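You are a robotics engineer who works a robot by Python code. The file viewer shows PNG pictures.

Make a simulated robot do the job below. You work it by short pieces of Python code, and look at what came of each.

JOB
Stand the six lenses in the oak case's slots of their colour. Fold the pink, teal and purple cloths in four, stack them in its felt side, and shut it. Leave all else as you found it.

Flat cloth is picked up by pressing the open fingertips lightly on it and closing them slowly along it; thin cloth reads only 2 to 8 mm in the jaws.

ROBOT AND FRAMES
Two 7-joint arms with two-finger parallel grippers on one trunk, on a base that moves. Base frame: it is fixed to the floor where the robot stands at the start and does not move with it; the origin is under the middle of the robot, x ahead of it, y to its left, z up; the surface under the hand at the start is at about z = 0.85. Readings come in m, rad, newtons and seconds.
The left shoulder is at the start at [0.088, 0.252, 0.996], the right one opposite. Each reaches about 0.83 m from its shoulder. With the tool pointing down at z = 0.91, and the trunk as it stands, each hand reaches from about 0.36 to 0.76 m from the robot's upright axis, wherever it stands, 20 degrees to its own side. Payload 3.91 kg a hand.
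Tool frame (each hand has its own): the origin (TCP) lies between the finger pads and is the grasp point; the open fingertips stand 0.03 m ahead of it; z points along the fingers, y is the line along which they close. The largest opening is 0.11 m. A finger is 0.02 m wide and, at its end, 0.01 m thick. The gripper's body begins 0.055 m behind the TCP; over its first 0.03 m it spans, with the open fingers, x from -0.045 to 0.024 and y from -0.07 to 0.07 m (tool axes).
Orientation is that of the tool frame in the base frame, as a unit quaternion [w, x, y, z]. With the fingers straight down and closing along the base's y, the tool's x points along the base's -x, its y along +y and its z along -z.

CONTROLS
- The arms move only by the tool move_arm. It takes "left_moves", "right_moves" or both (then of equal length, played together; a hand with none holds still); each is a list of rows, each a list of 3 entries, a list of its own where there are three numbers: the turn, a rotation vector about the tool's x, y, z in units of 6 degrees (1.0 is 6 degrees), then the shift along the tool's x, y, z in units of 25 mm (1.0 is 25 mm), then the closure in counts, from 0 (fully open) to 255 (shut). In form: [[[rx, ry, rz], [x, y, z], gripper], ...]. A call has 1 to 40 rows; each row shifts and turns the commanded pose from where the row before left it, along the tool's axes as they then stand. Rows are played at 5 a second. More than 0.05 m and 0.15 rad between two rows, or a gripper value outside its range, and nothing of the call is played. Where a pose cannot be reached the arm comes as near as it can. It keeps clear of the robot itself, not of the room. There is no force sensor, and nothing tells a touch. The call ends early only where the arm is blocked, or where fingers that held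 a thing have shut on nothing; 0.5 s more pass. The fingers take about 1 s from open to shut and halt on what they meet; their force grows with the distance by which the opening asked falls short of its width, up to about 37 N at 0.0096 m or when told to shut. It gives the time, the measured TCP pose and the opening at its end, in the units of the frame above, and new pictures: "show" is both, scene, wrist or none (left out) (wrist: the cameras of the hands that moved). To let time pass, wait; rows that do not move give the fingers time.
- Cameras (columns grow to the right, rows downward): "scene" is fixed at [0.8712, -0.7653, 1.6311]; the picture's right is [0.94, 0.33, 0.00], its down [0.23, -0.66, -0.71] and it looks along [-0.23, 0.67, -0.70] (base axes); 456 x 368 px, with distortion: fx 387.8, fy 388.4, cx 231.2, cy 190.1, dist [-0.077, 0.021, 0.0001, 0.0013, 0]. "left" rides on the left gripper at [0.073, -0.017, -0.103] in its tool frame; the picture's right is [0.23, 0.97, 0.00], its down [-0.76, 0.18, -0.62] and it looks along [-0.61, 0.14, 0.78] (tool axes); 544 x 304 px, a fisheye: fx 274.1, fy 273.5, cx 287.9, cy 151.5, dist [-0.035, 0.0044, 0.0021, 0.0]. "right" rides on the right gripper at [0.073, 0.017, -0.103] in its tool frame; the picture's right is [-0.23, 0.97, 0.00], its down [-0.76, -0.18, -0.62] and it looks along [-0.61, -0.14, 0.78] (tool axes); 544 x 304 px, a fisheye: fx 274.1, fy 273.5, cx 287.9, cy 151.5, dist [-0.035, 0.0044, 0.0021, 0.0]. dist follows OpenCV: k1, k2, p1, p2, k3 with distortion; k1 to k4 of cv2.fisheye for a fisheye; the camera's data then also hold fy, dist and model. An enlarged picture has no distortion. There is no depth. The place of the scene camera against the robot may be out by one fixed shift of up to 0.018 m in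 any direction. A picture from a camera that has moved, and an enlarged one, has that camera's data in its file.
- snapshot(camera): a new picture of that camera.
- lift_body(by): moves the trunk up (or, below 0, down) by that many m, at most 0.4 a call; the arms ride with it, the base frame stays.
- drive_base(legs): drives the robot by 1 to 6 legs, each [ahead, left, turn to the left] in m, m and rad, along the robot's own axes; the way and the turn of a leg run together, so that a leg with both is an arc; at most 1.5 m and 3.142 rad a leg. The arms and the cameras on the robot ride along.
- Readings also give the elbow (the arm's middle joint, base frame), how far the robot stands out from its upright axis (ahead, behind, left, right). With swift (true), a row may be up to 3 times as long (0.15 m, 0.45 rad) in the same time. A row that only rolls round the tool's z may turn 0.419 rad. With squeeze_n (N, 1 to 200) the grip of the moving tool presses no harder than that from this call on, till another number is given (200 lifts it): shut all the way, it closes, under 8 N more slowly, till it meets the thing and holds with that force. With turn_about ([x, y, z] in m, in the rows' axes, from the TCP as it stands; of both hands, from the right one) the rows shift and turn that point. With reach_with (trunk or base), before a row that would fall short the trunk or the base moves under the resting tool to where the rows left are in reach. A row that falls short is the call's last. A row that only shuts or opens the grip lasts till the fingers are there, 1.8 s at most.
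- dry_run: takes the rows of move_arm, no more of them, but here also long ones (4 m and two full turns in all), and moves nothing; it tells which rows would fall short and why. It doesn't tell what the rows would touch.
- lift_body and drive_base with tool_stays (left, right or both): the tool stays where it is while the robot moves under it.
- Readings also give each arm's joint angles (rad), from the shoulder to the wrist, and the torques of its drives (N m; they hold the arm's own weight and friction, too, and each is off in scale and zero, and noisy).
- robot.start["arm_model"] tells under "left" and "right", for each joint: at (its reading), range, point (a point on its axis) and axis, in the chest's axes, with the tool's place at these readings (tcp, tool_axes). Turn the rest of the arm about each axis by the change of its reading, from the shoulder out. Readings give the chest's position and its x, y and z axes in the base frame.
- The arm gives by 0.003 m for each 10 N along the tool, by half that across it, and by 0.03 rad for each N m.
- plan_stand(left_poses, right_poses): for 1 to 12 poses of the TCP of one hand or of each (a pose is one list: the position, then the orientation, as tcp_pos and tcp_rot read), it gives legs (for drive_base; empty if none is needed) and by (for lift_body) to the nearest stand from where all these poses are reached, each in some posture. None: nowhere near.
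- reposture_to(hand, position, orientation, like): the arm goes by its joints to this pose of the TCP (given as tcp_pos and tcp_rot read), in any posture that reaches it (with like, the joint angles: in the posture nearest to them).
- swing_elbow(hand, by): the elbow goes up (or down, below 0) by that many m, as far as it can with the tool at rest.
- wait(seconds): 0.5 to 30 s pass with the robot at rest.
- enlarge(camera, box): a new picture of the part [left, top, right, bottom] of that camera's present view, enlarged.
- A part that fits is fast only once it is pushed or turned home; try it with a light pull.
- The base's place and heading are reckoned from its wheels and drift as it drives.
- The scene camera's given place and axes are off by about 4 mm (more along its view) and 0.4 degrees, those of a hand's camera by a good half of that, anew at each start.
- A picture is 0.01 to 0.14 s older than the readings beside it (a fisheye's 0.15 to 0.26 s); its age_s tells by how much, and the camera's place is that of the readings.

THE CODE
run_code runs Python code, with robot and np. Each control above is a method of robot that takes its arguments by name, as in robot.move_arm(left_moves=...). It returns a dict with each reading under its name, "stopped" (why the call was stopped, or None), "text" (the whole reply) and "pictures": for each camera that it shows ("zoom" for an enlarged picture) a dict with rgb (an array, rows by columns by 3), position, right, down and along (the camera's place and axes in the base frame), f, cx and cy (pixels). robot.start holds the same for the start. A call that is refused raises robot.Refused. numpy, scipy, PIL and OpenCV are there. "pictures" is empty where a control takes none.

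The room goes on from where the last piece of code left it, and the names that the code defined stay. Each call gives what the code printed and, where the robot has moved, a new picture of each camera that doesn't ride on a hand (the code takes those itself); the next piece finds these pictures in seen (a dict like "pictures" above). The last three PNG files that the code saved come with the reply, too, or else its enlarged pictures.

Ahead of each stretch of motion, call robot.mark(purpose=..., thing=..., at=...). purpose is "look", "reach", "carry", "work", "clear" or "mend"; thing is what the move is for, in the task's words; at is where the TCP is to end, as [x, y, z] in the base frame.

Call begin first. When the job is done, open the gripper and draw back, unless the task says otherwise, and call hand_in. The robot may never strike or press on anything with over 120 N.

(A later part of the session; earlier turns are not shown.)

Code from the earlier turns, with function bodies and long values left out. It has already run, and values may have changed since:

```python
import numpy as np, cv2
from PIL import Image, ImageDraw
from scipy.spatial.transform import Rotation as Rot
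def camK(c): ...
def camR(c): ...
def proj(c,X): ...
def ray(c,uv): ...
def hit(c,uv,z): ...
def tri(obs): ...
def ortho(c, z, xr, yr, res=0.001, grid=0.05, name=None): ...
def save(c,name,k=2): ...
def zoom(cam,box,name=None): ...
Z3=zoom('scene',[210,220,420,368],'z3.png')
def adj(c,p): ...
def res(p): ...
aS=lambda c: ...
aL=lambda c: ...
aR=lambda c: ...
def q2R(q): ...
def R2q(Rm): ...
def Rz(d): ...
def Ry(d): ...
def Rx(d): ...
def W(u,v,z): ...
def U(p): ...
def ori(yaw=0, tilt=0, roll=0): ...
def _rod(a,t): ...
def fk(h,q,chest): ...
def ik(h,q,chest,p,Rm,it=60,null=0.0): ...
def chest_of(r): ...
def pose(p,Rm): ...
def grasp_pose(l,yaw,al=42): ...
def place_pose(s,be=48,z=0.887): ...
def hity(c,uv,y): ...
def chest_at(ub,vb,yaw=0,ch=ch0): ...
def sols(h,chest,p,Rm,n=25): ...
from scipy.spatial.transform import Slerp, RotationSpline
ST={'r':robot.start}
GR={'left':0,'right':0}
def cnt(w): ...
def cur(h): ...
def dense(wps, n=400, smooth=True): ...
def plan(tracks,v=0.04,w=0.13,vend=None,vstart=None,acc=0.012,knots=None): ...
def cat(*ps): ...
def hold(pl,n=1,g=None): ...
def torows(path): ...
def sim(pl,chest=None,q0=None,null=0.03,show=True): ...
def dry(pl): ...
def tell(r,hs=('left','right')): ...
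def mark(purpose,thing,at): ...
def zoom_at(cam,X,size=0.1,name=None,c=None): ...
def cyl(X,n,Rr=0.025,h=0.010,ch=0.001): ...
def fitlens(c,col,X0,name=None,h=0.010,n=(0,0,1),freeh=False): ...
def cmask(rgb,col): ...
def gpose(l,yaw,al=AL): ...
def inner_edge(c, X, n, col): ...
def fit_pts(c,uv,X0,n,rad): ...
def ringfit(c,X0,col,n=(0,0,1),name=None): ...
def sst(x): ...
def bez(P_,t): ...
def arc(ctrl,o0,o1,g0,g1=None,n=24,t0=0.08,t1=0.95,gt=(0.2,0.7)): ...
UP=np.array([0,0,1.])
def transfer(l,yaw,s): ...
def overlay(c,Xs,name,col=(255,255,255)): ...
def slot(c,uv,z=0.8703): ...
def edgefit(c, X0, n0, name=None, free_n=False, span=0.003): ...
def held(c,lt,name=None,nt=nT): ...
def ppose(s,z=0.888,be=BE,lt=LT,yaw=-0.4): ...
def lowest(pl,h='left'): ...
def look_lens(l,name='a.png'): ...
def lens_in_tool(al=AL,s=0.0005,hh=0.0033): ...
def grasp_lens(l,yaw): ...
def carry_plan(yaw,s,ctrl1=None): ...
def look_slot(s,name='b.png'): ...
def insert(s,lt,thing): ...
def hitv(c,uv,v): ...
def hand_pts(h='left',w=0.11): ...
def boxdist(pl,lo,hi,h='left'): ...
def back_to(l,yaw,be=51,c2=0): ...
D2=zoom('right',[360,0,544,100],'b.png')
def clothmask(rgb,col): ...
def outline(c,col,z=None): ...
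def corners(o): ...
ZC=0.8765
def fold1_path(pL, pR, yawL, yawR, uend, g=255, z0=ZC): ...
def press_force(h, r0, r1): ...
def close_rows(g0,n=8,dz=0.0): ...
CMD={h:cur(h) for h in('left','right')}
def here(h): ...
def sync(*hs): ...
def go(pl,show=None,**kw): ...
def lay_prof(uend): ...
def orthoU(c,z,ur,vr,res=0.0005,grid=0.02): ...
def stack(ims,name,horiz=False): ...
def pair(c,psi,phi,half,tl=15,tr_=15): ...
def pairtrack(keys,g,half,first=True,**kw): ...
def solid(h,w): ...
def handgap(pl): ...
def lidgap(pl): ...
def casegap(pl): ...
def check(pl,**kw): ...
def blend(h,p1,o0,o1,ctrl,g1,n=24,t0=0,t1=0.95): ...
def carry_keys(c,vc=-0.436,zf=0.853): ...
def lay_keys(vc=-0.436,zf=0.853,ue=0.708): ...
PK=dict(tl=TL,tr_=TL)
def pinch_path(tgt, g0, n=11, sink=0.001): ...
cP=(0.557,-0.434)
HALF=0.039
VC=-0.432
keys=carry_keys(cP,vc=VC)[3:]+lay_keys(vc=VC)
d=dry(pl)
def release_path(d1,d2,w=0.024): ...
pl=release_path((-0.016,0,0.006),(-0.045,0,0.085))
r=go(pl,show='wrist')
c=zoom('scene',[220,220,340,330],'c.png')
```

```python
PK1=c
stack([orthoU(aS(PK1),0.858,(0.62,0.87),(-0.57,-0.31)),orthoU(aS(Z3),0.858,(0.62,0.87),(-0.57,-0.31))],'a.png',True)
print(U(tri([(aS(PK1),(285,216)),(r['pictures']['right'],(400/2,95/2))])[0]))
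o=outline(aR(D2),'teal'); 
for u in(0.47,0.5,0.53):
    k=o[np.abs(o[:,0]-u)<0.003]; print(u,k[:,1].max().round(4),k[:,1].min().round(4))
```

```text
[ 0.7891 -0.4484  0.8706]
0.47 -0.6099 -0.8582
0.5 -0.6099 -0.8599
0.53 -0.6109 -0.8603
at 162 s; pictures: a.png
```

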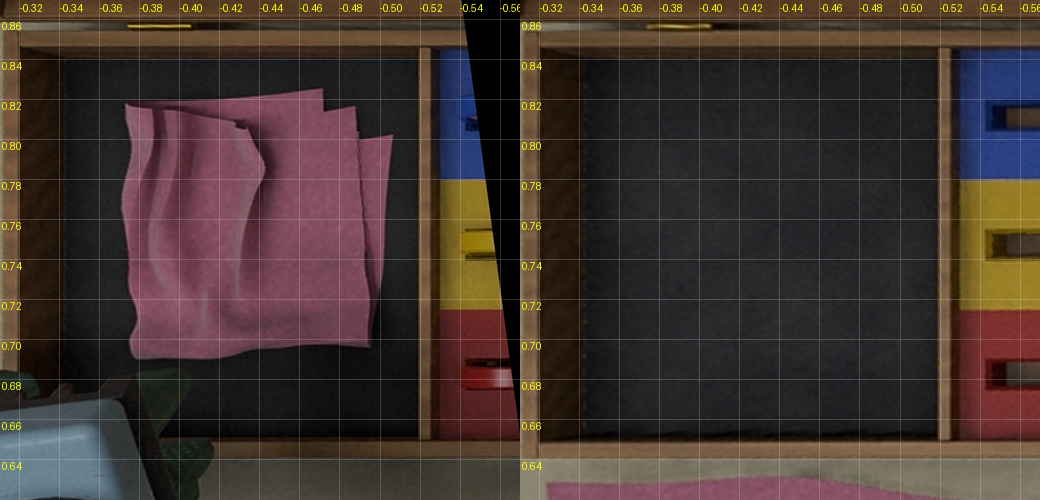

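```python
def slerp_track(h,p1,R1,ctrl,g1,n=20,t0=0.0,t1=0.95):
    p0,R0=CMD[h]; sl=Slerp([0,1],Rot.from_matrix([R0,R1])); out=[]
    for t in np.linspace(0,1,n+1):
        s=np.clip((t-t0)/(t1-t0),0,1); s=0.5*s+0.5*sst(s)
        out.append((bez([p0]+ctrl+[p1],t),sl(s).as_matrix(),GR[h]+(g1-GR[h])*np.clip((t-0.2)/0.5,0,1)))
    return out
g=cnt(0.06); pL,pR=(0.494,-0.632),(0.497,-0.838)
hL,hR=W(*pL,ZC+0.06),W(*pR,ZC+0.06)
tr={'left':slerp_track('left',hL,ori(270),[CMD['left'][0]+W(-0.08,-0.02,0.02),hL+UP*0.04],g),'right':slerp_track('right',hR,ori(90),[CMD['right'][0]+W(-0.08,-0.12,0.02),hR+UP*0.04],g)}
plA=plan(tr,w=0.145); qA=check(plA); d=dry(plA)
def fold1_tracks(pL,pR,yL,yR,vm,uend=0.582,start=None,hang=0.098):
    hw=np.hypot(pL[0]-pR[0],pL[1]-pR[1])/2+0.0005; tr={}
    for h,p,yw,sg in(('left',pL,yL,1),('right',pR,yR,-1)):
        ve=vm+sg*hw; u0=uend-0.122
        w=[start[h] if start else here(h),(W(p[0]-0.004,p[1],0.925),ori(yw),255),(W(p[0]*0.6+u0*0.4,p[1]+0.12*(ve-p[1]),ZC+hang+0.004),ori(yw),255),(W(u0,p[1]+0.7*(ve-p[1]),ZC+hang+0.028),ori(yw),255),(W(u0+0.002,ve,ZC+hang+0.018),ori(yw),255)]
        tr[h]=w+[(W(u,ve,ZC+z),ori(yw),255) for u,z in lay_prof(uend)]
    return tr
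tr=fold1_tracks(pL,pR,270,90,-0.47,start={'left':(W(*pL,ZC),ori(270),255),'right':(W(*pR,ZC),ori(90),255)}); plB=plan(tr,v=0.02); check(plB,q0=qA)
```

```text
left n 13 maxerr 0.0673 min elbow z 0.984 min margin 0.0 q [ 1.71  0.04 -1.11  1.84 -1.87  2.01  3.  ]
right n 13 maxerr 0.0 min elbow z 1.12 min margin 0.27 q [ 2.22  1.02 -1.61  2.25  1.66 -1.58 -0.36]
gaps: hands 0.033 lid 0.173 case 0.057
DRY 13 rows: every row is in reach
left n 27 maxerr 0.0924 min elbow z 0.94 min margin 0.0 q [ 2.3   0.84 -1.9   1.95 -1.5   1.36  2.66]
right n 27 maxerr 0.0 min elbow z 1.097 min margin 0.24 q [ 2.11  0.16 -1.65  1.57  1.59 -1.49 -0.17]
gaps: hands 0.106 lid 0.202 case 0.039
at 162 s; pictures: scene
```

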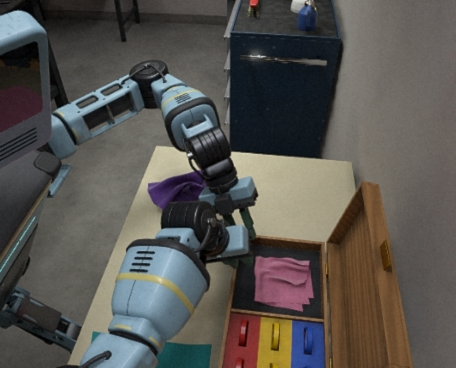

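```python
def twist_track(h,p1,R1,ctrl,g1,twist,n=24,t0=0.0,t1=0.95):
    # like slerp_track, with a chosen twist (deg) about the vertical
    p0,R0=CMD[h]; sl=Slerp([0,1],Rot.from_matrix([R0,Rz(-twist)@R1])); out=[]
    for t in np.linspace(0,1,n+1):
        s=np.clip((t-t0)/(t1-t0),0,1); s=0.6*s+0.4*sst(s)
        out.append((bez([p0]+ctrl+[p1],t),Rz(twist*s)@sl(min(1,s*1.5)).as_matrix(),GR[h]+(g1-GR[h])*np.clip((t-0.2)/0.5,0,1)))
    return out
tr={'left':twist_track('left',hL,ori(90),[CMD['left'][0]+W(-0.08,0.0,0.02),hL+UP*0.04+W(0,0.05,0)],g,-180,t0=0.05),'right':twist_track('right',hR,ori(90),[CMD['right'][0]+W(-0.08,-0.2,0.02),hR+UP*0.04],g,0,n=24)}
plA=plan(tr,w=0.147); qA=check(plA); d=dry(plA)
tr=fold1_tracks(pL,pR,90,90,-0.47,start={'left':(W(*pL,ZC),ori(90),255),'right':(W(*pR,ZC),ori(90),255)}); plB=plan(tr,v=0.02); _=check(plB,q0=qA)
```

```text
left n 25 maxerr 0.0 min elbow z 1.131 min margin 0.43 q [ 2.23  0.15 -1.61  1.84 -1.45  1.52  0.13]
right n 25 maxerr 0.0 min elbow z 1.118 min margin 0.27 q [ 2.21  1.02 -1.6   2.25  1.66 -1.59 -0.36]
gaps: hands 0.033 lid 0.173 case 0.057
DRY 25 rows: every row is in reach
left n 27 maxerr 0.0 min elbow z 1.096 min margin 0.17 q [ 2.1   0.87 -1.64  1.94 -1.59  1.51 -0.48]
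right n 27 maxerr 0.0 min elbow z 1.095 min margin 0.24 q [ 2.11  0.16 -1.65  1.57  1.59 -1.49 -0.17]
gaps: hands 0.064 lid 0.202 case 0.039
at 162 s; pictures: scene
```

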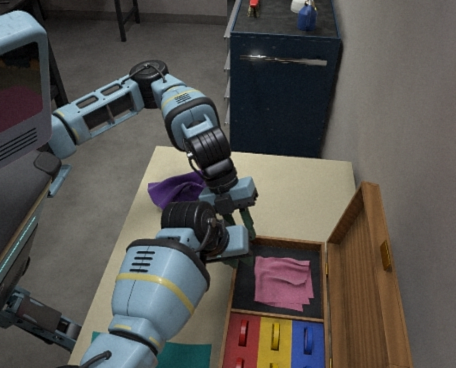

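```python
mark('reach','teal cloth',W(0.496,-0.735,ZC))
r=go(plA,show='wrist'); CL,CR=r['pictures']['left'],r['pictures']['right']; save(CL,'a.png'); save(CR,'b.png')
stack([orthoU(CL,0.848,(0.34,0.66),(-0.9,-0.58),res=0.0007),orthoU(CR,0.847,(0.34,0.66),(-0.9,-0.58),res=0.0007)],'c.png',True)
print(corners(outline(CL,'teal',0.848)),corners(outline(CR,'teal',0.847)))
```

```text
left uvz [ 0.4942 -0.6329  0.9344] w 0.0598 elbow [ 0.5  -0.33  1.14] q [ 2.22  0.15 -1.6   1.84 -1.46  1.53  0.13]
right uvz [ 0.4972 -0.8383  0.9354] w 0.0598 elbow [ 0.36 -1.12  1.12] q [ 2.2   1.02 -1.58  2.24  1.66 -1.59 -0.36]
t 167.0 stopped None
 err left [ 0.0002 -0.0009 -0.0021] [ 0.32  0.03 -0.18]
 err right [ 0.0002 -0.0003 -0.0011] [ 0.13  0.34 -0.18]
{'NL': array([ 0.3703, -0.6099]), 'FL': array([ 0.6135, -0.6047]), 'FR': array([ 0.619 , -0.6723]), 'NR': array([ 0.3797, -0.7323])} {'NL': array([ 0.3795, -0.7041]), 'FL': array([ 0.597 , -0.7082]), 'FR': array([ 0.6216, -0.8481]), 'NR': array([ 0.3772, -0.8526])}
at 167 s; pictures: scene, a.png, b.png, c.png
```

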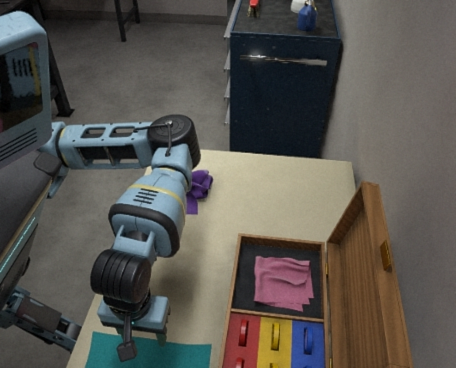

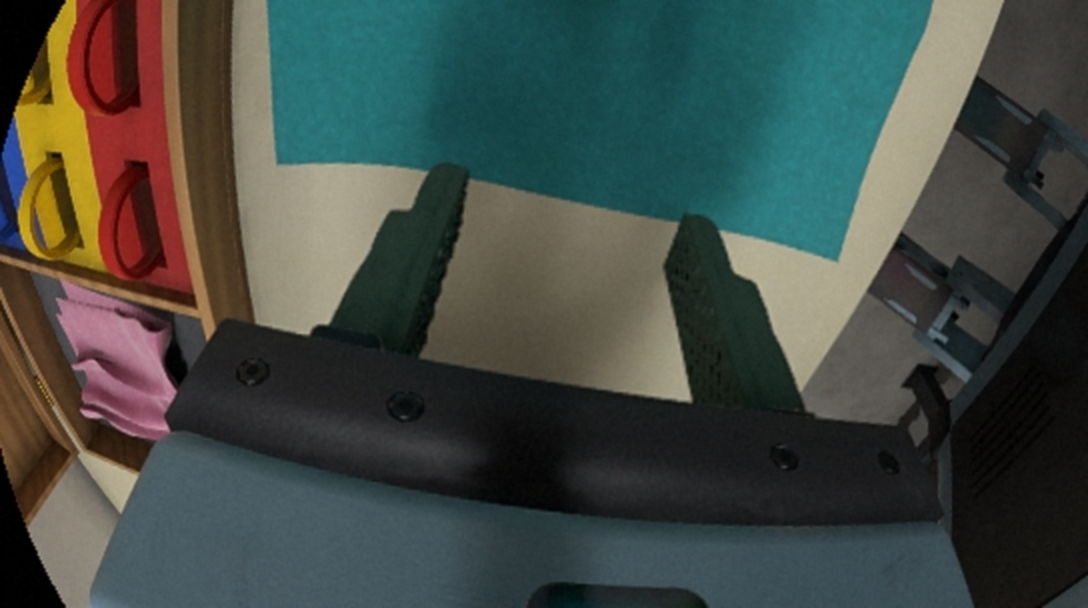

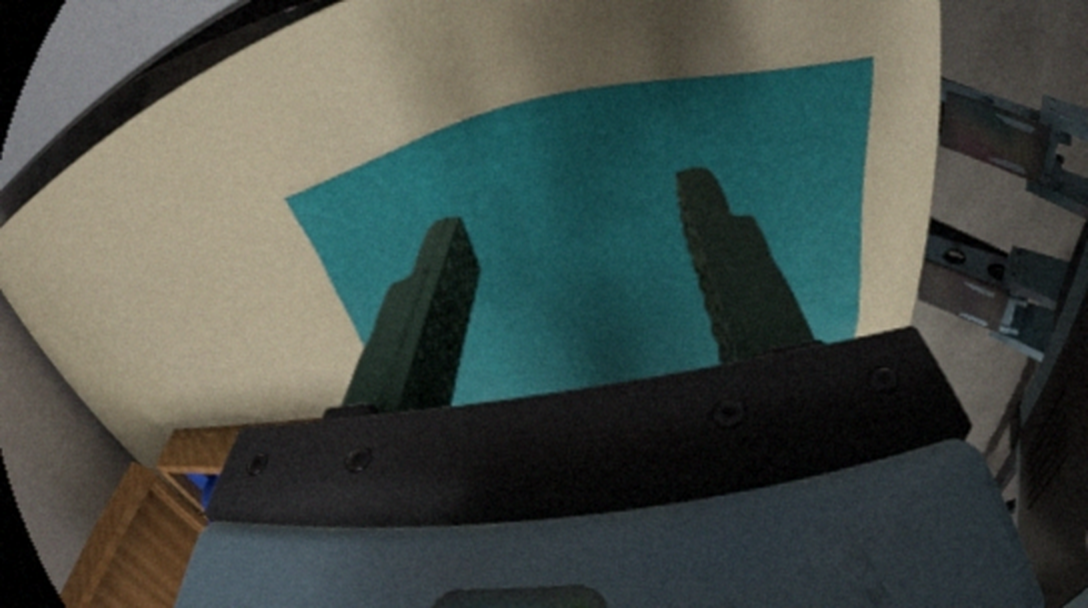

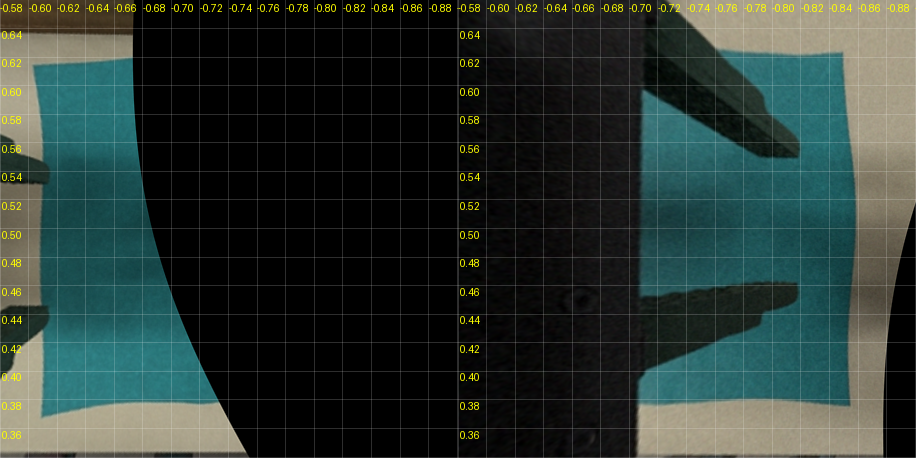

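```python
def pinch2(tgt,g0,sq=7):
    tr={h:[here(h),(tgt[h][0]+UP*0.012,tgt[h][1],g0),(tgt[h][0],tgt[h][1],g0)] for h in tgt}
    r0=ST['r']; r=go(plan(tr,v=[0.016,0.007],vend=0.003))
    for h in tgt: print(h,'force',press_force(h,r0,r))
    return r
pL,pR=(0.489,-0.630),(0.497,-0.837)
T_={'left':(W(*pL,0.8765),ori(91)),'right':(W(*pR,0.8755),ori(91))}
r0=ST['r']; r=pinch2(T_,g)
```

```text
left uvz [ 0.4891 -0.6303  0.8791] w 0.0598 elbow [ 0.51 -0.33  1.1 ] q [ 2.13  0.15 -1.68  1.86 -1.57  1.46  0.16]
right uvz [ 0.4973 -0.8369  0.8776] w 0.0598 elbow [ 0.36 -1.11  1.09] q [ 2.07  1.02 -1.64  2.24  1.51 -1.51 -0.37]
t 168.5 stopped None
 err left [ 0.0001 -0.0003  0.0026] [ 0.25 -0.05 -0.37]
 err right [0.0003 0.0001 0.0021] [ 0.13  0.34 -0.21]
left force [ 0.4  2.  10.1]
right force [1.4 0.3 3.6]
at 168 s; pictures: scene
```

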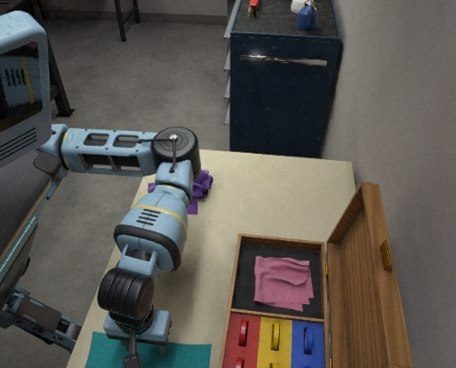

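```python
mark('work','teal cloth',W(0.493,-0.735,ZC))
r=go(hold({h:[here(h)] for h in('left','right')},2,255),squeeze_n=7,show='wrist')
CL,CR=r['pictures']['left'],r['pictures']['right']; save(CL,'a.png'); save(CR,'b.png'); b=zoom('right',[235,55,325,135],'c.png')
print(corners(outline(CL,'teal',0.848)),corners(outline(CR,'teal',0.847)))
```

```text
left uvz [ 0.489  -0.6307  0.8791] w 0.003 elbow [ 0.51 -0.32  1.1 ] q [ 2.13  0.15 -1.68  1.86 -1.57  1.46  0.17]
right uvz [ 0.4968 -0.8356  0.8776] w 0.0025 elbow [ 0.36 -1.11  1.09] q [ 2.06  1.02 -1.64  2.25  1.5  -1.5  -0.37]
t 173.3 stopped None
 err left [-0.     -0.0007  0.0026] [ 0.02 -0.16 -0.21]
 err right [-0.0002  0.0014  0.0021] [ 0.39  0.12 -0.12]
{'NL': array([ 0.3979, -0.6086]), 'FL': array([ 0.5859, -0.6068]), 'FR': array([ 0.59  , -0.6785]), 'NR': array([ 0.4085, -0.7279])} {'NL': array([ 0.4096, -0.7667]), 'FL': array([ 0.5902, -0.7651]), 'FR': array([ 0.5838, -0.8525]), 'NR': array([ 0.4085, -0.85  ])}
at 173 s; pictures: scene, a.png, b.png, c.png
```

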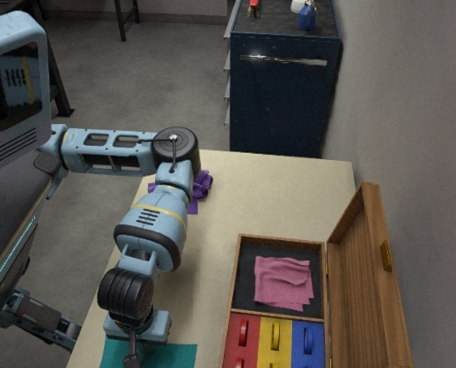

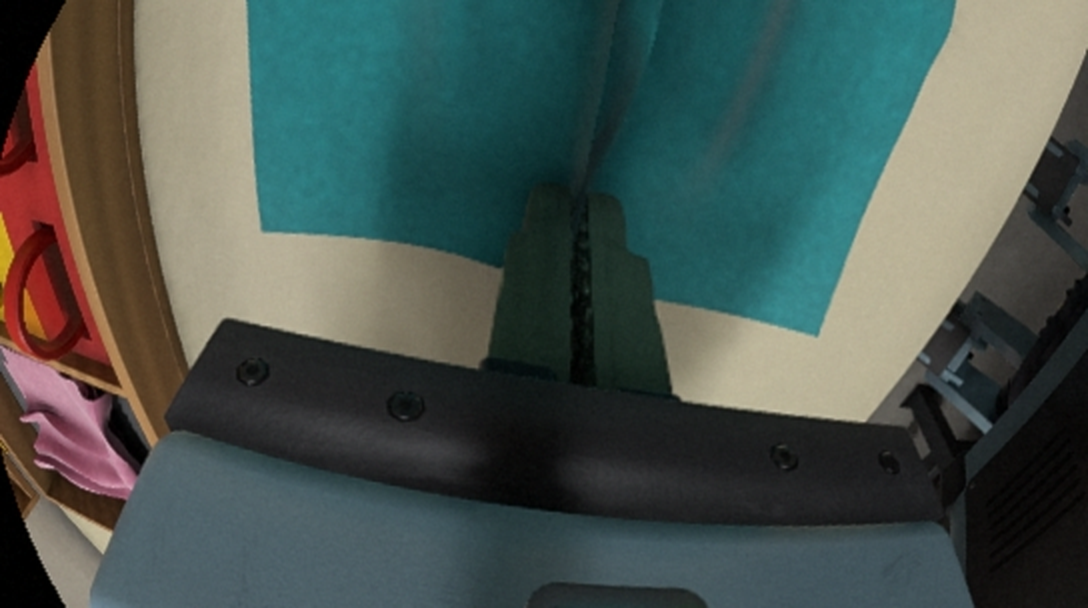

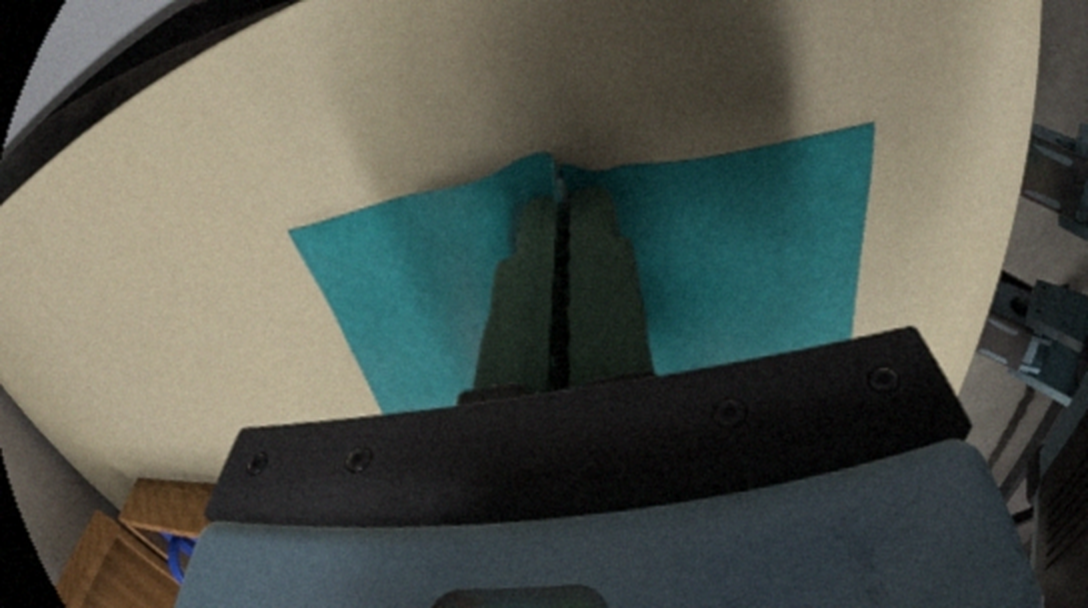

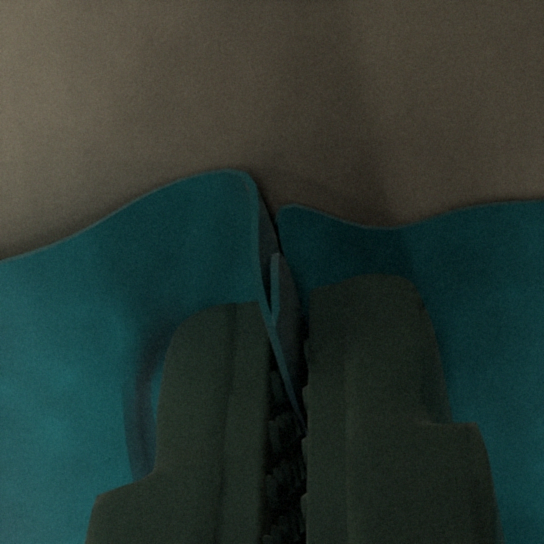

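```python
def lay_prof(uend): return [(uend-0.114,0.097),(uend-0.078,0.068),(uend-0.044,0.040),(uend-0.018,0.019),(uend,0.009)]
def fold1_tracks(pL,pR,yL,yR,vm,uend=0.582,start=None,hang=0.096):
    hw=np.hypot(pL[0]-pR[0],pL[1]-pR[1])/2+0.0005; tr={}
    for h,p,yw,sg in(('left',pL,yL,1),('right',pR,yR,-1)):
        ve=vm+sg*hw; u0=uend-0.132
        w=[start[h] if start else here(h),(W(p[0]-0.003,p[1],0.925),ori(yw),255),(W(p[0]*0.7+u0*0.3,p[1]+0.08*(ve-p[1]),ZC+hang+0.006),ori(yw),255),(W(u0+0.008,p[1]+0.6*(ve-p[1]),ZC+hang+0.03),ori(yw),255),(W(u0,ve,ZC+hang+0.02),ori(yw),255)]
        tr[h]=w+[(W(u,ve,ZC+z),ori(yw),255) for u,z in lay_prof(uend)]
    return tr
def ok(pl,hands=0.02,lid=0.02,case=0.008,**kw):
    check(pl,**kw); d=dry(pl)
    return 'every row' in d['text'] and (len(pl)<2 or handgap(pl).min()>hands) and lidgap(pl).min()>lid and casegap(pl).min()>case
pl=plan(fold1_tracks(pL,pR,90,90,-0.46),v=[0.02,0.022,0.03,0.02,0.012,0.016,0.016,0.014,0.012],acc=0.008)
if ok(pl):
    r=go(pl,show='wrist',squeeze_n=18); CL,CR=r['pictures']['left'],r['pictures']['right']; save(CL,'a.png'); save(CR,'b.png')
```

```text
left n 30 maxerr 0.0 min elbow z 1.093 min margin 0.13 q [ 2.09  0.89 -1.63  1.94 -1.59  1.52 -0.51]
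right n 30 maxerr 0.0 min elbow z 1.093 min margin 0.24 q [ 2.11  0.13 -1.65  1.54  1.59 -1.49 -0.17]
gaps: hands 0.065 lid 0.202 case 0.039
DRY 30 rows: every row is in reach
left uvz [ 0.5828 -0.3569  0.8853] w 0.0025 elbow [ 0.41 -0.1   1.09] q [ 2.04  0.89 -1.58  1.94 -1.62  1.54 -0.51]
right uvz [ 0.5826 -0.563   0.8862] w 0.0023 elbow [ 0.5  -0.86  1.11] q [ 2.13  0.13 -1.68  1.54  1.61 -1.46 -0.18]
t 179.7 stopped None
 err left [ 0.0008 -0.001  -0.0002] [ 0.    0.   -0.27]
 err right [0.0006 0.0011 0.0007] [0.47 0.21 0.15]
at 180 s; pictures: scene, a.png, b.png
```

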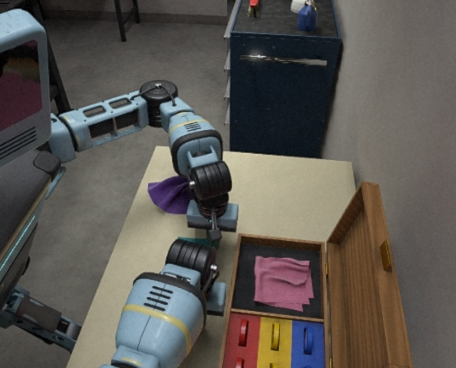

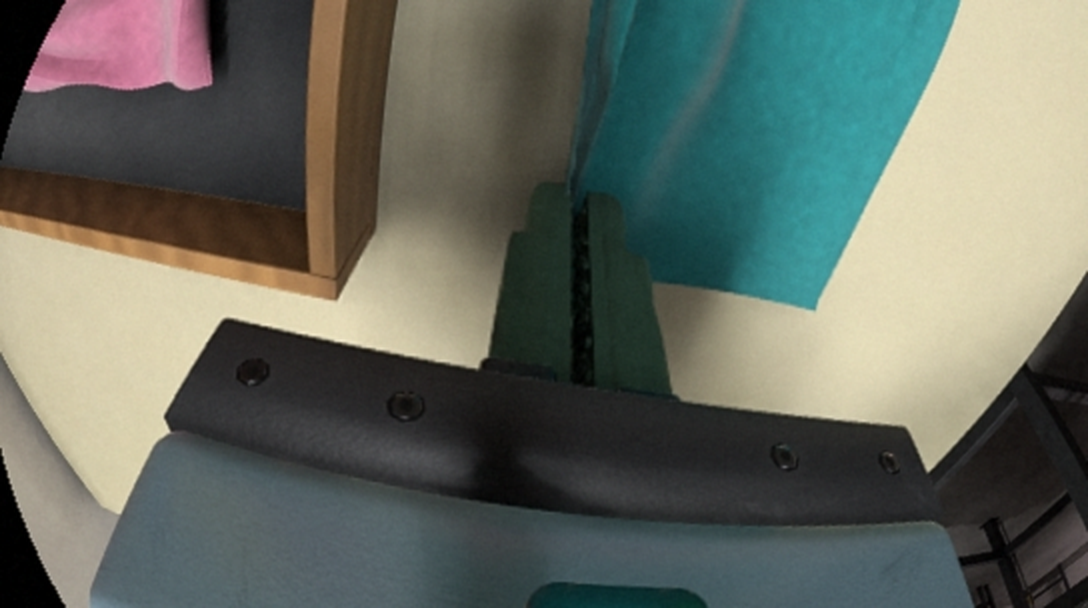

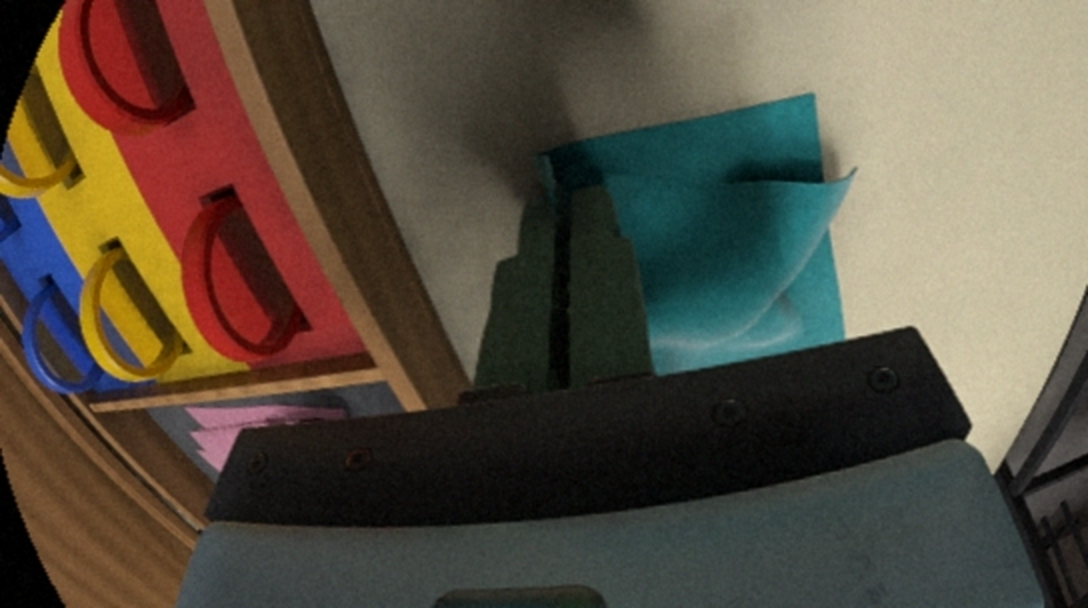

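```python
a=zoom('right',[300,30,450,190],'a.png'); b=zoom('left',[280,0,500,170],'b.png'); c=zoom('scene',[140,200,260,340],'c.png')
```

```text
at 180 s; pictures: a.png, b.png, c.png
```

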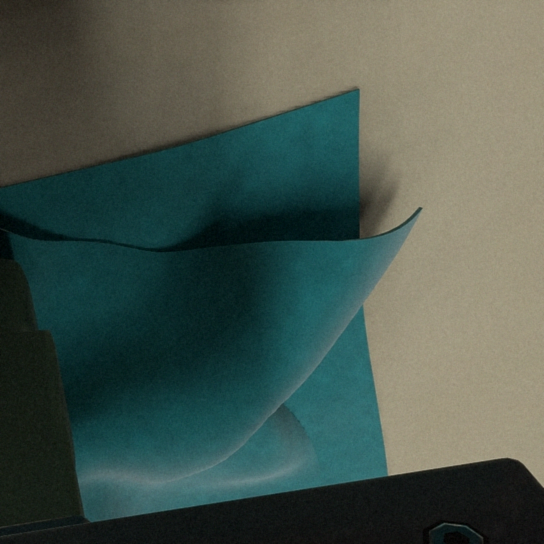

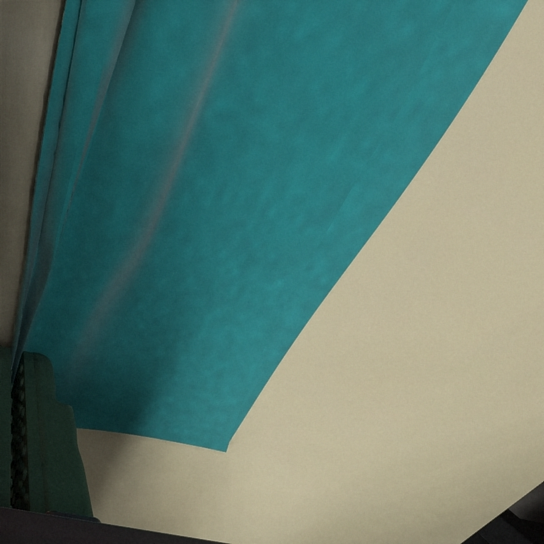

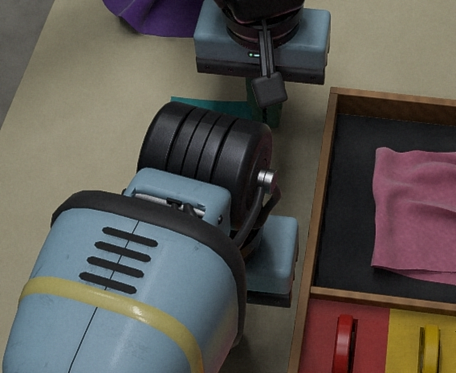

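```python
mark('mend','teal cloth',W(0.455,-0.46,ZC+0.125))
vL,vR=U(CMD['left'][0])[1],U(CMD['right'][0])[1]
tr={h:[here(h),(W(0.55,v+sg*0.001,ZC+0.065),ori(90),255),(W(0.50,v+sg*0.0025,ZC+0.115),ori(90),255),(W(0.458,v+sg*0.003,ZC+0.125),ori(90),255)] for h,v,sg in(('left',vL,1),('right',vR,-1))}
pl=plan(tr,v=0.025)
if ok(pl):
    r=go(pl,show='wrist'); CL,CR=r['pictures']['left'],r['pictures']['right']; save(CL,'a.png'); b=zoom('right',[220,10,360,150],'b.png'); c=zoom('scene',[100,190,240,340],'c.png')
```

```text
left n 9 maxerr 0.0 min elbow z 1.092 min margin 0.16 q [ 2.35  1.07 -1.51  2.36 -1.27  1.69 -0.25]
right n 9 maxerr 0.0 min elbow z 1.113 min margin 0.44 q [ 2.35  0.17 -1.52  1.93  1.84 -1.57  0.19]
gaps: hands 0.066 lid 0.202 case 0.039
DRY 9 rows: every row is in reach
left uvz [ 0.4587 -0.3556  1.0008] w 0.0025 elbow [ 0.36 -0.07  1.13] q [ 2.27  1.06 -1.41  2.36 -1.28  1.72 -0.24]
right uvz [ 0.4589 -0.5656  1.0014] w 0.0023 elbow [ 0.49 -0.88  1.18] q [ 2.35  0.17 -1.51  1.94  1.84 -1.56  0.19]
t 182.1 stopped None
 err left [ 0.0007 -0.0027 -0.0007] [-0.38 -0.28 -0.18]
 err right [ 0.0009  0.0015 -0.0001] [0.86 0.33 0.15]
at 183 s; pictures: scene, a.png, b.png, c.png
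```

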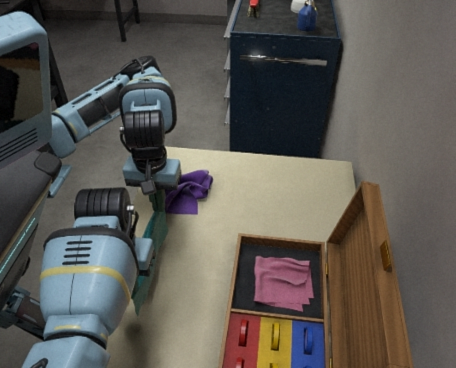

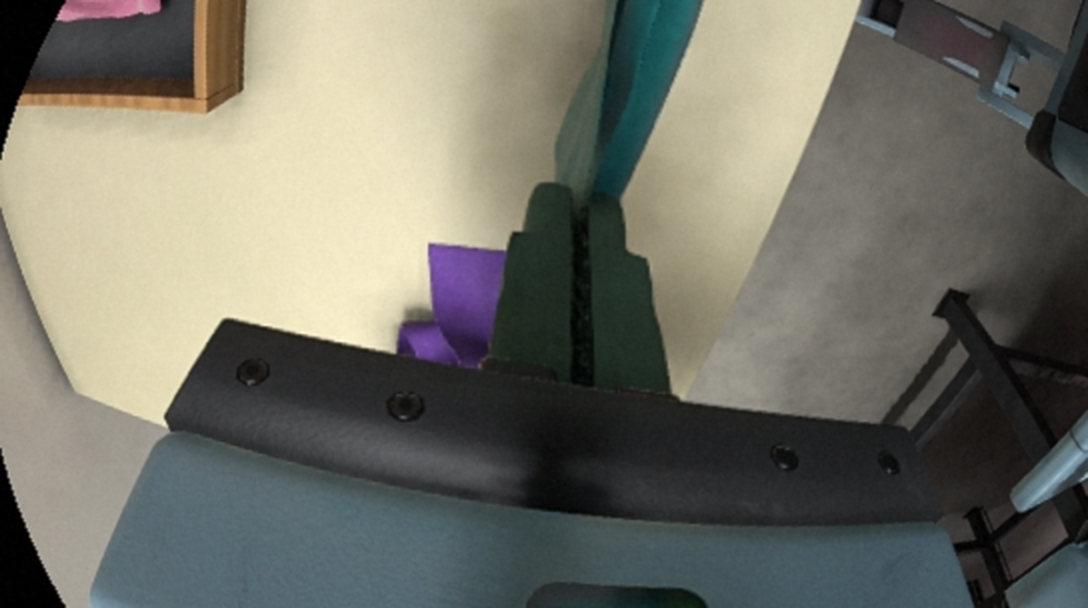

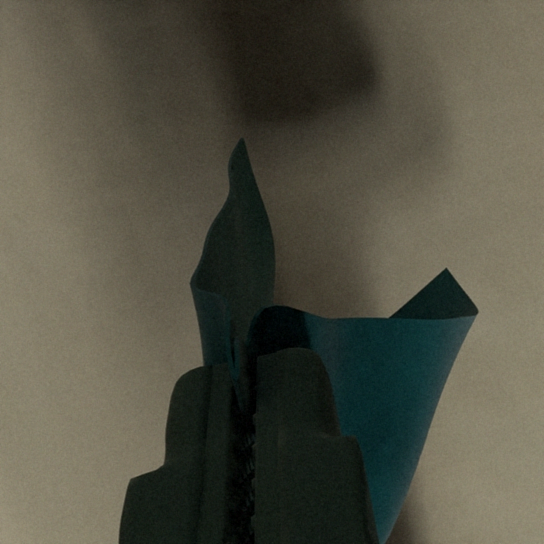

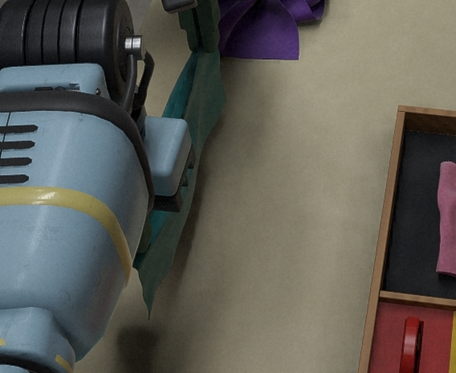

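```python
tr={h:[here(h)]+[(W(u,v,ZC+z),ori(90),255) for u,z in lay_prof(0.585)] for h,v in(('left',vL-0.0005),('right',vR+0.0005))}
pl=plan(tr,v=0.016)
if ok(pl):
    mark('work','teal cloth',W(0.585,-0.46,ZC+0.009)); r=go(pl); b=zoom('right',[300,30,450,190],'c.png')
    pl=release_path((0.012,0,0.006),(0.014,0,0.06),w=0.028)
    if ok(pl,case=0.004):
        mark('clear','teal cloth',W(0.6,-0.46,ZC+0.07)); r=go(pl,show='wrist'); CL,CR=r['pictures']['left'],r['pictures']['right']; save(CL,'a.png'); b=zoom('right',[260,10,440,190],'b.png')
```

```text
left n 12 maxerr 0.0 min elbow z 1.076 min margin 0.16 q [ 2.01  0.89 -1.52  1.94 -1.63  1.58 -0.52]
right n 12 maxerr 0.0 min elbow z 1.102 min margin 0.45 q [ 2.12  0.12 -1.66  1.53  1.6  -1.48 -0.18]
gaps: hands 0.065 lid 0.199 case 0.036
DRY 12 rows: every row is in reach
left uvz [ 0.5864 -0.3574  0.8848] w 0.0025 elbow [ 0.41 -0.11  1.09] q [ 2.06  0.88 -1.59  1.93 -1.61  1.54 -0.52]
right uvz [ 0.5858 -0.5635  0.8845] w 0.0023 elbow [ 0.5  -0.86  1.11] q [ 2.13  0.12 -1.68  1.52  1.62 -1.46 -0.19]
t 185.4 stopped None
 err left [ 0.0014 -0.001  -0.0007] [ 0.09 -0.07 -0.18]
 err right [ 0.0008  0.0001 -0.001 ] [0.4  0.12 0.15]
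left n 6 maxerr 0.0 min elbow z 1.088 min margin 0.4 q [ 2.2   0.86 -1.59  1.87 -1.49  1.61 -0.55]
right n 6 maxerr 0.0 min elbow z 1.106 min margin 0.47 q [ 2.23  0.11 -1.63  1.46  1.71 -1.54 -0.24]
gaps: hands 0.065 lid 0.189 case 0.009
DRY 6 rows: every row is in reach
left uvz [ 0.5996 -0.3573  0.9457] w 0.0276 elbow [ 0.42 -0.11  1.11] q [ 2.15  0.86 -1.52  1.87 -1.51  1.65 -0.55]
right uvz [ 0.5995 -0.5634  0.9452] w 0.0283 elbow [ 0.5  -0.86  1.14] q [ 2.23  0.11 -1.62  1.46  1.7  -1.55 -0.23]
t 187.3 stopped None
 err left [ 0.0006 -0.0009  0.0002] [ 0.09 -0.07 -0.18]
 err right [ 0.0005  0.0002 -0.0003] [ 0.4   0.12 -0.43]
at 187 s; pictures: scene, c.png, a.png, b.png
```

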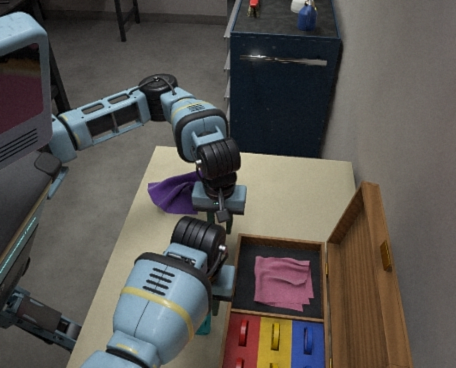

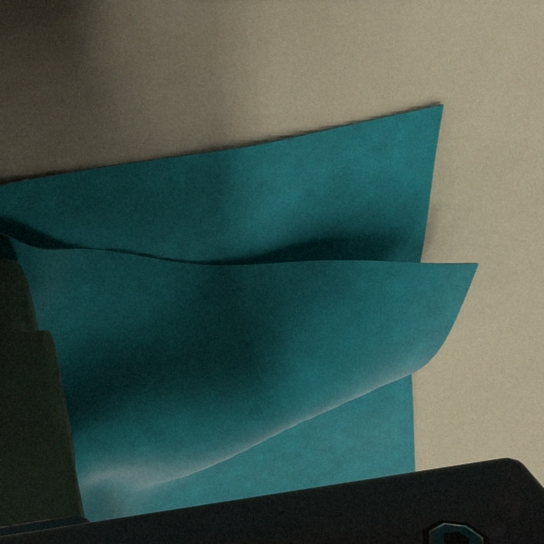

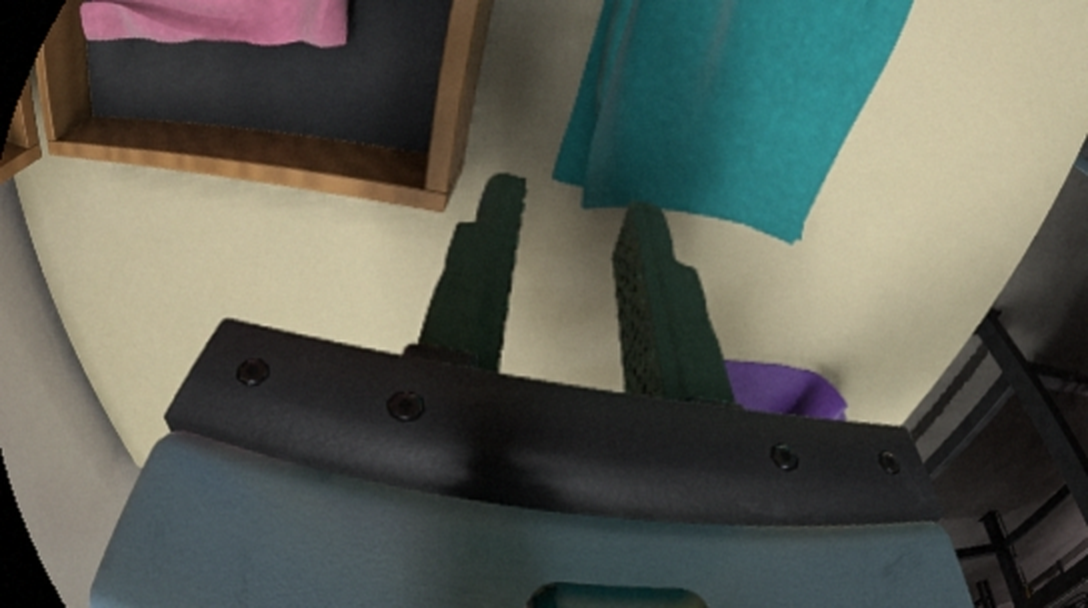

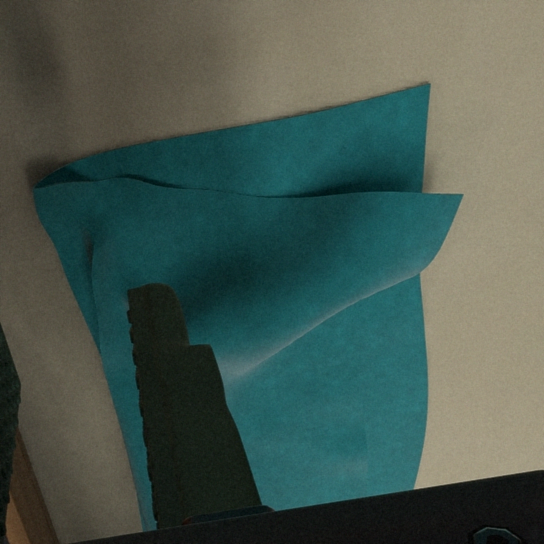

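```python
T2=b
print('bottom corner',U(hit(T2,[(431,82)],0.847)))
for z in(0.85,0.86,0.87,0.88): print(z,U(hit(T2,[(463,194),(424,270),(330,317),(230,378),(270,197)],z))[:,:2].round(3).tolist())
stack([orthoU(c,0.85,(0.45,0.66),(-0.62,-0.30)) for c in(CL,CR)],'c.png')
im=T2['rgb'].astype(float); Image.fromarray(np.clip(im*1.8,0,255).astype('u1')).resize((1088,1088),Image.LANCZOS).save('b.png')
```

```text
bottom corner [[ 0.4953 -0.5787  0.847 ]]
0.85 [[0.484, -0.546], [0.494, -0.523], [0.523, -0.513], [0.558, -0.496], [0.54, -0.558]]
0.86 [[0.489, -0.551], [0.498, -0.529], [0.526, -0.519], [0.559, -0.503], [0.542, -0.562]]
0.87 [[0.494, -0.555], [0.502, -0.535], [0.529, -0.526], [0.56, -0.51], [0.545, -0.566]]
0.88 [[0.499, -0.56], [0.507, -0.541], [0.532, -0.532], [0.561, -0.518], [0.547, -0.57]]
at 187 s; pictures: c.png, b.png
```

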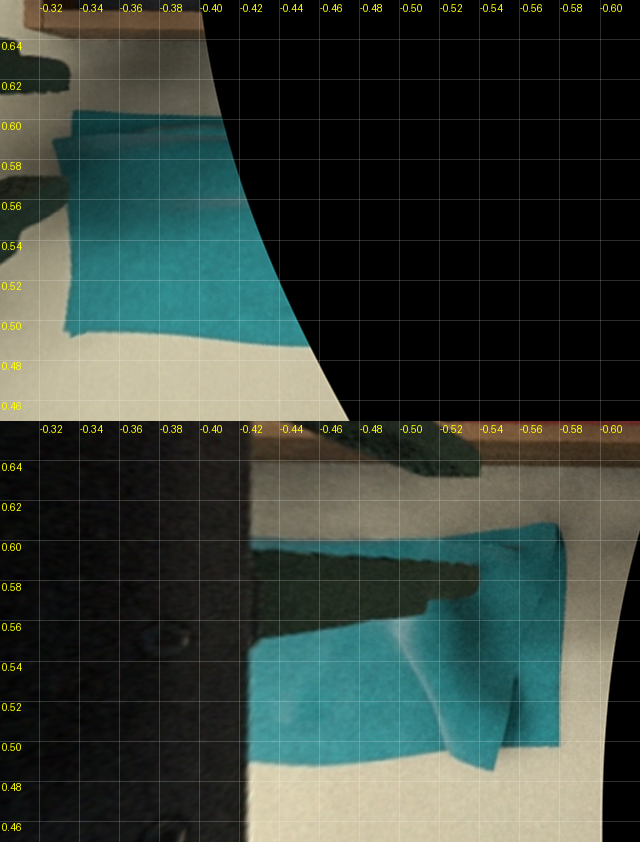

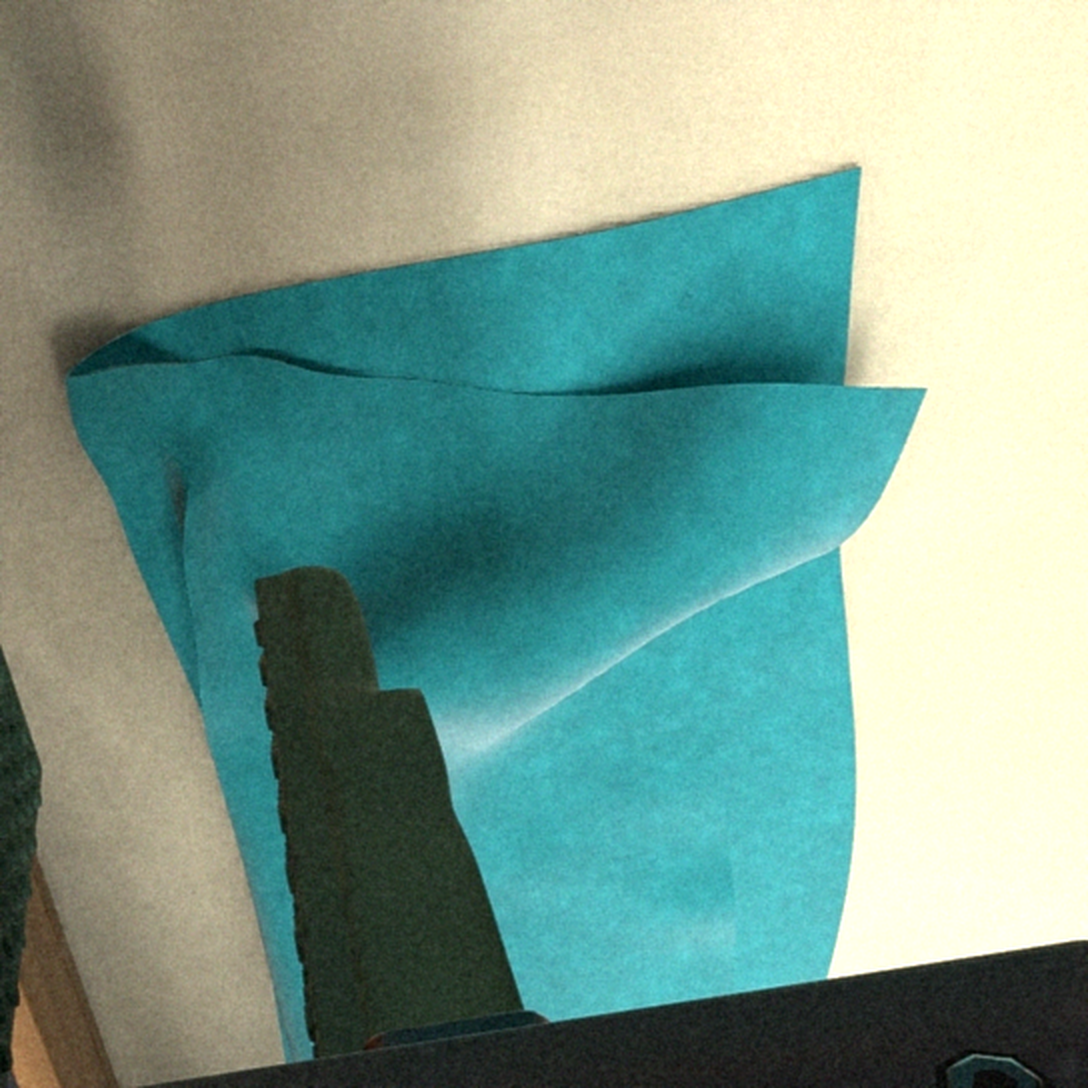

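```python
gb=cnt(0.028); zt=0.8762+0.0045
R90=ori(90)
pl_r=[here('right'),(W(0.55,-0.515,0.935),R90,gb),(W(0.524,-0.482,0.905),R90,gb),(W(0.522,-0.485,zt+0.001),R90,gb),(W(0.521,-0.505,zt),R90,gb),(W(0.518,-0.585,zt),R90,gb),(W(0.517,-0.605,zt+0.012),R90,gb),(W(0.517,-0.59,0.935),R90,gb)]
pe=pair((0.557,-0.345,0.847+0.05),-90,0,0.045,**PK)['left']
p0,R0=CMD['left']; sl=Slerp([0,1],Rot.from_matrix([R0,pe[1]]))
pl_l=[(p0+(pe[0]-p0)*t+W(0,0.025,0)*np.sin(np.pi*min(1,t*1.2)),sl(t).as_matrix(),int(GR['left']+(cnt(0.06)-GR['left'])*t)) for t in(0,0.25,0.42,0.5,0.58,0.85,0.92,1)]
pl=plan({'left':pl_l,'right':pl_r},v=[0.03,0.02,0.012,0.01,0.012,0.012,0.02])
if ok(pl):
    mark('mend','teal cloth',W(0.518,-0.585,zt)); r=go(pl,show='wrist'); CL,CR=r['pictures']['left'],r['pictures']['right']; save(CL,'a.png'); save(CR,'b.png')
    stack([orthoU(c,0.85,(0.45,0.66),(-0.64,-0.30)) for c in(CL,CR)],'c.png')
```

```text
left n 23 maxerr 0.0 min elbow z 1.111 min margin 0.3 q [ 2.25  0.76 -1.75  1.61 -1.23  1.71  0.85]
right n 23 maxerr 0.0 min elbow z 1.098 min margin 0.31 q [ 2.22  0.24 -1.61  1.85  1.69 -1.53  0.02]
gaps: hands 0.05 lid 0.138 case 0.031
DRY 23 rows: every row is in reach
left uvz [ 0.6027 -0.3455  0.9283] w 0.0598 elbow [ 0.44 -0.14  1.11] q [ 2.16  0.76 -1.62  1.6  -1.29  1.77  0.87]
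right uvz [ 0.5177 -0.5896  0.9346] w 0.0283 elbow [ 0.49 -0.9   1.14] q [ 2.26  0.24 -1.65  1.85  1.71 -1.48  0.02]
t 192.4 stopped None
 err left [ 0.0009 -0.0005 -0.0003] [ 0.11  0.05 -0.28]
 err right [ 0.0007  0.0004 -0.0004] [ 0.31  0.19 -0.27]
at 192 s; pictures: scene, a.png, b.png, c.png
```

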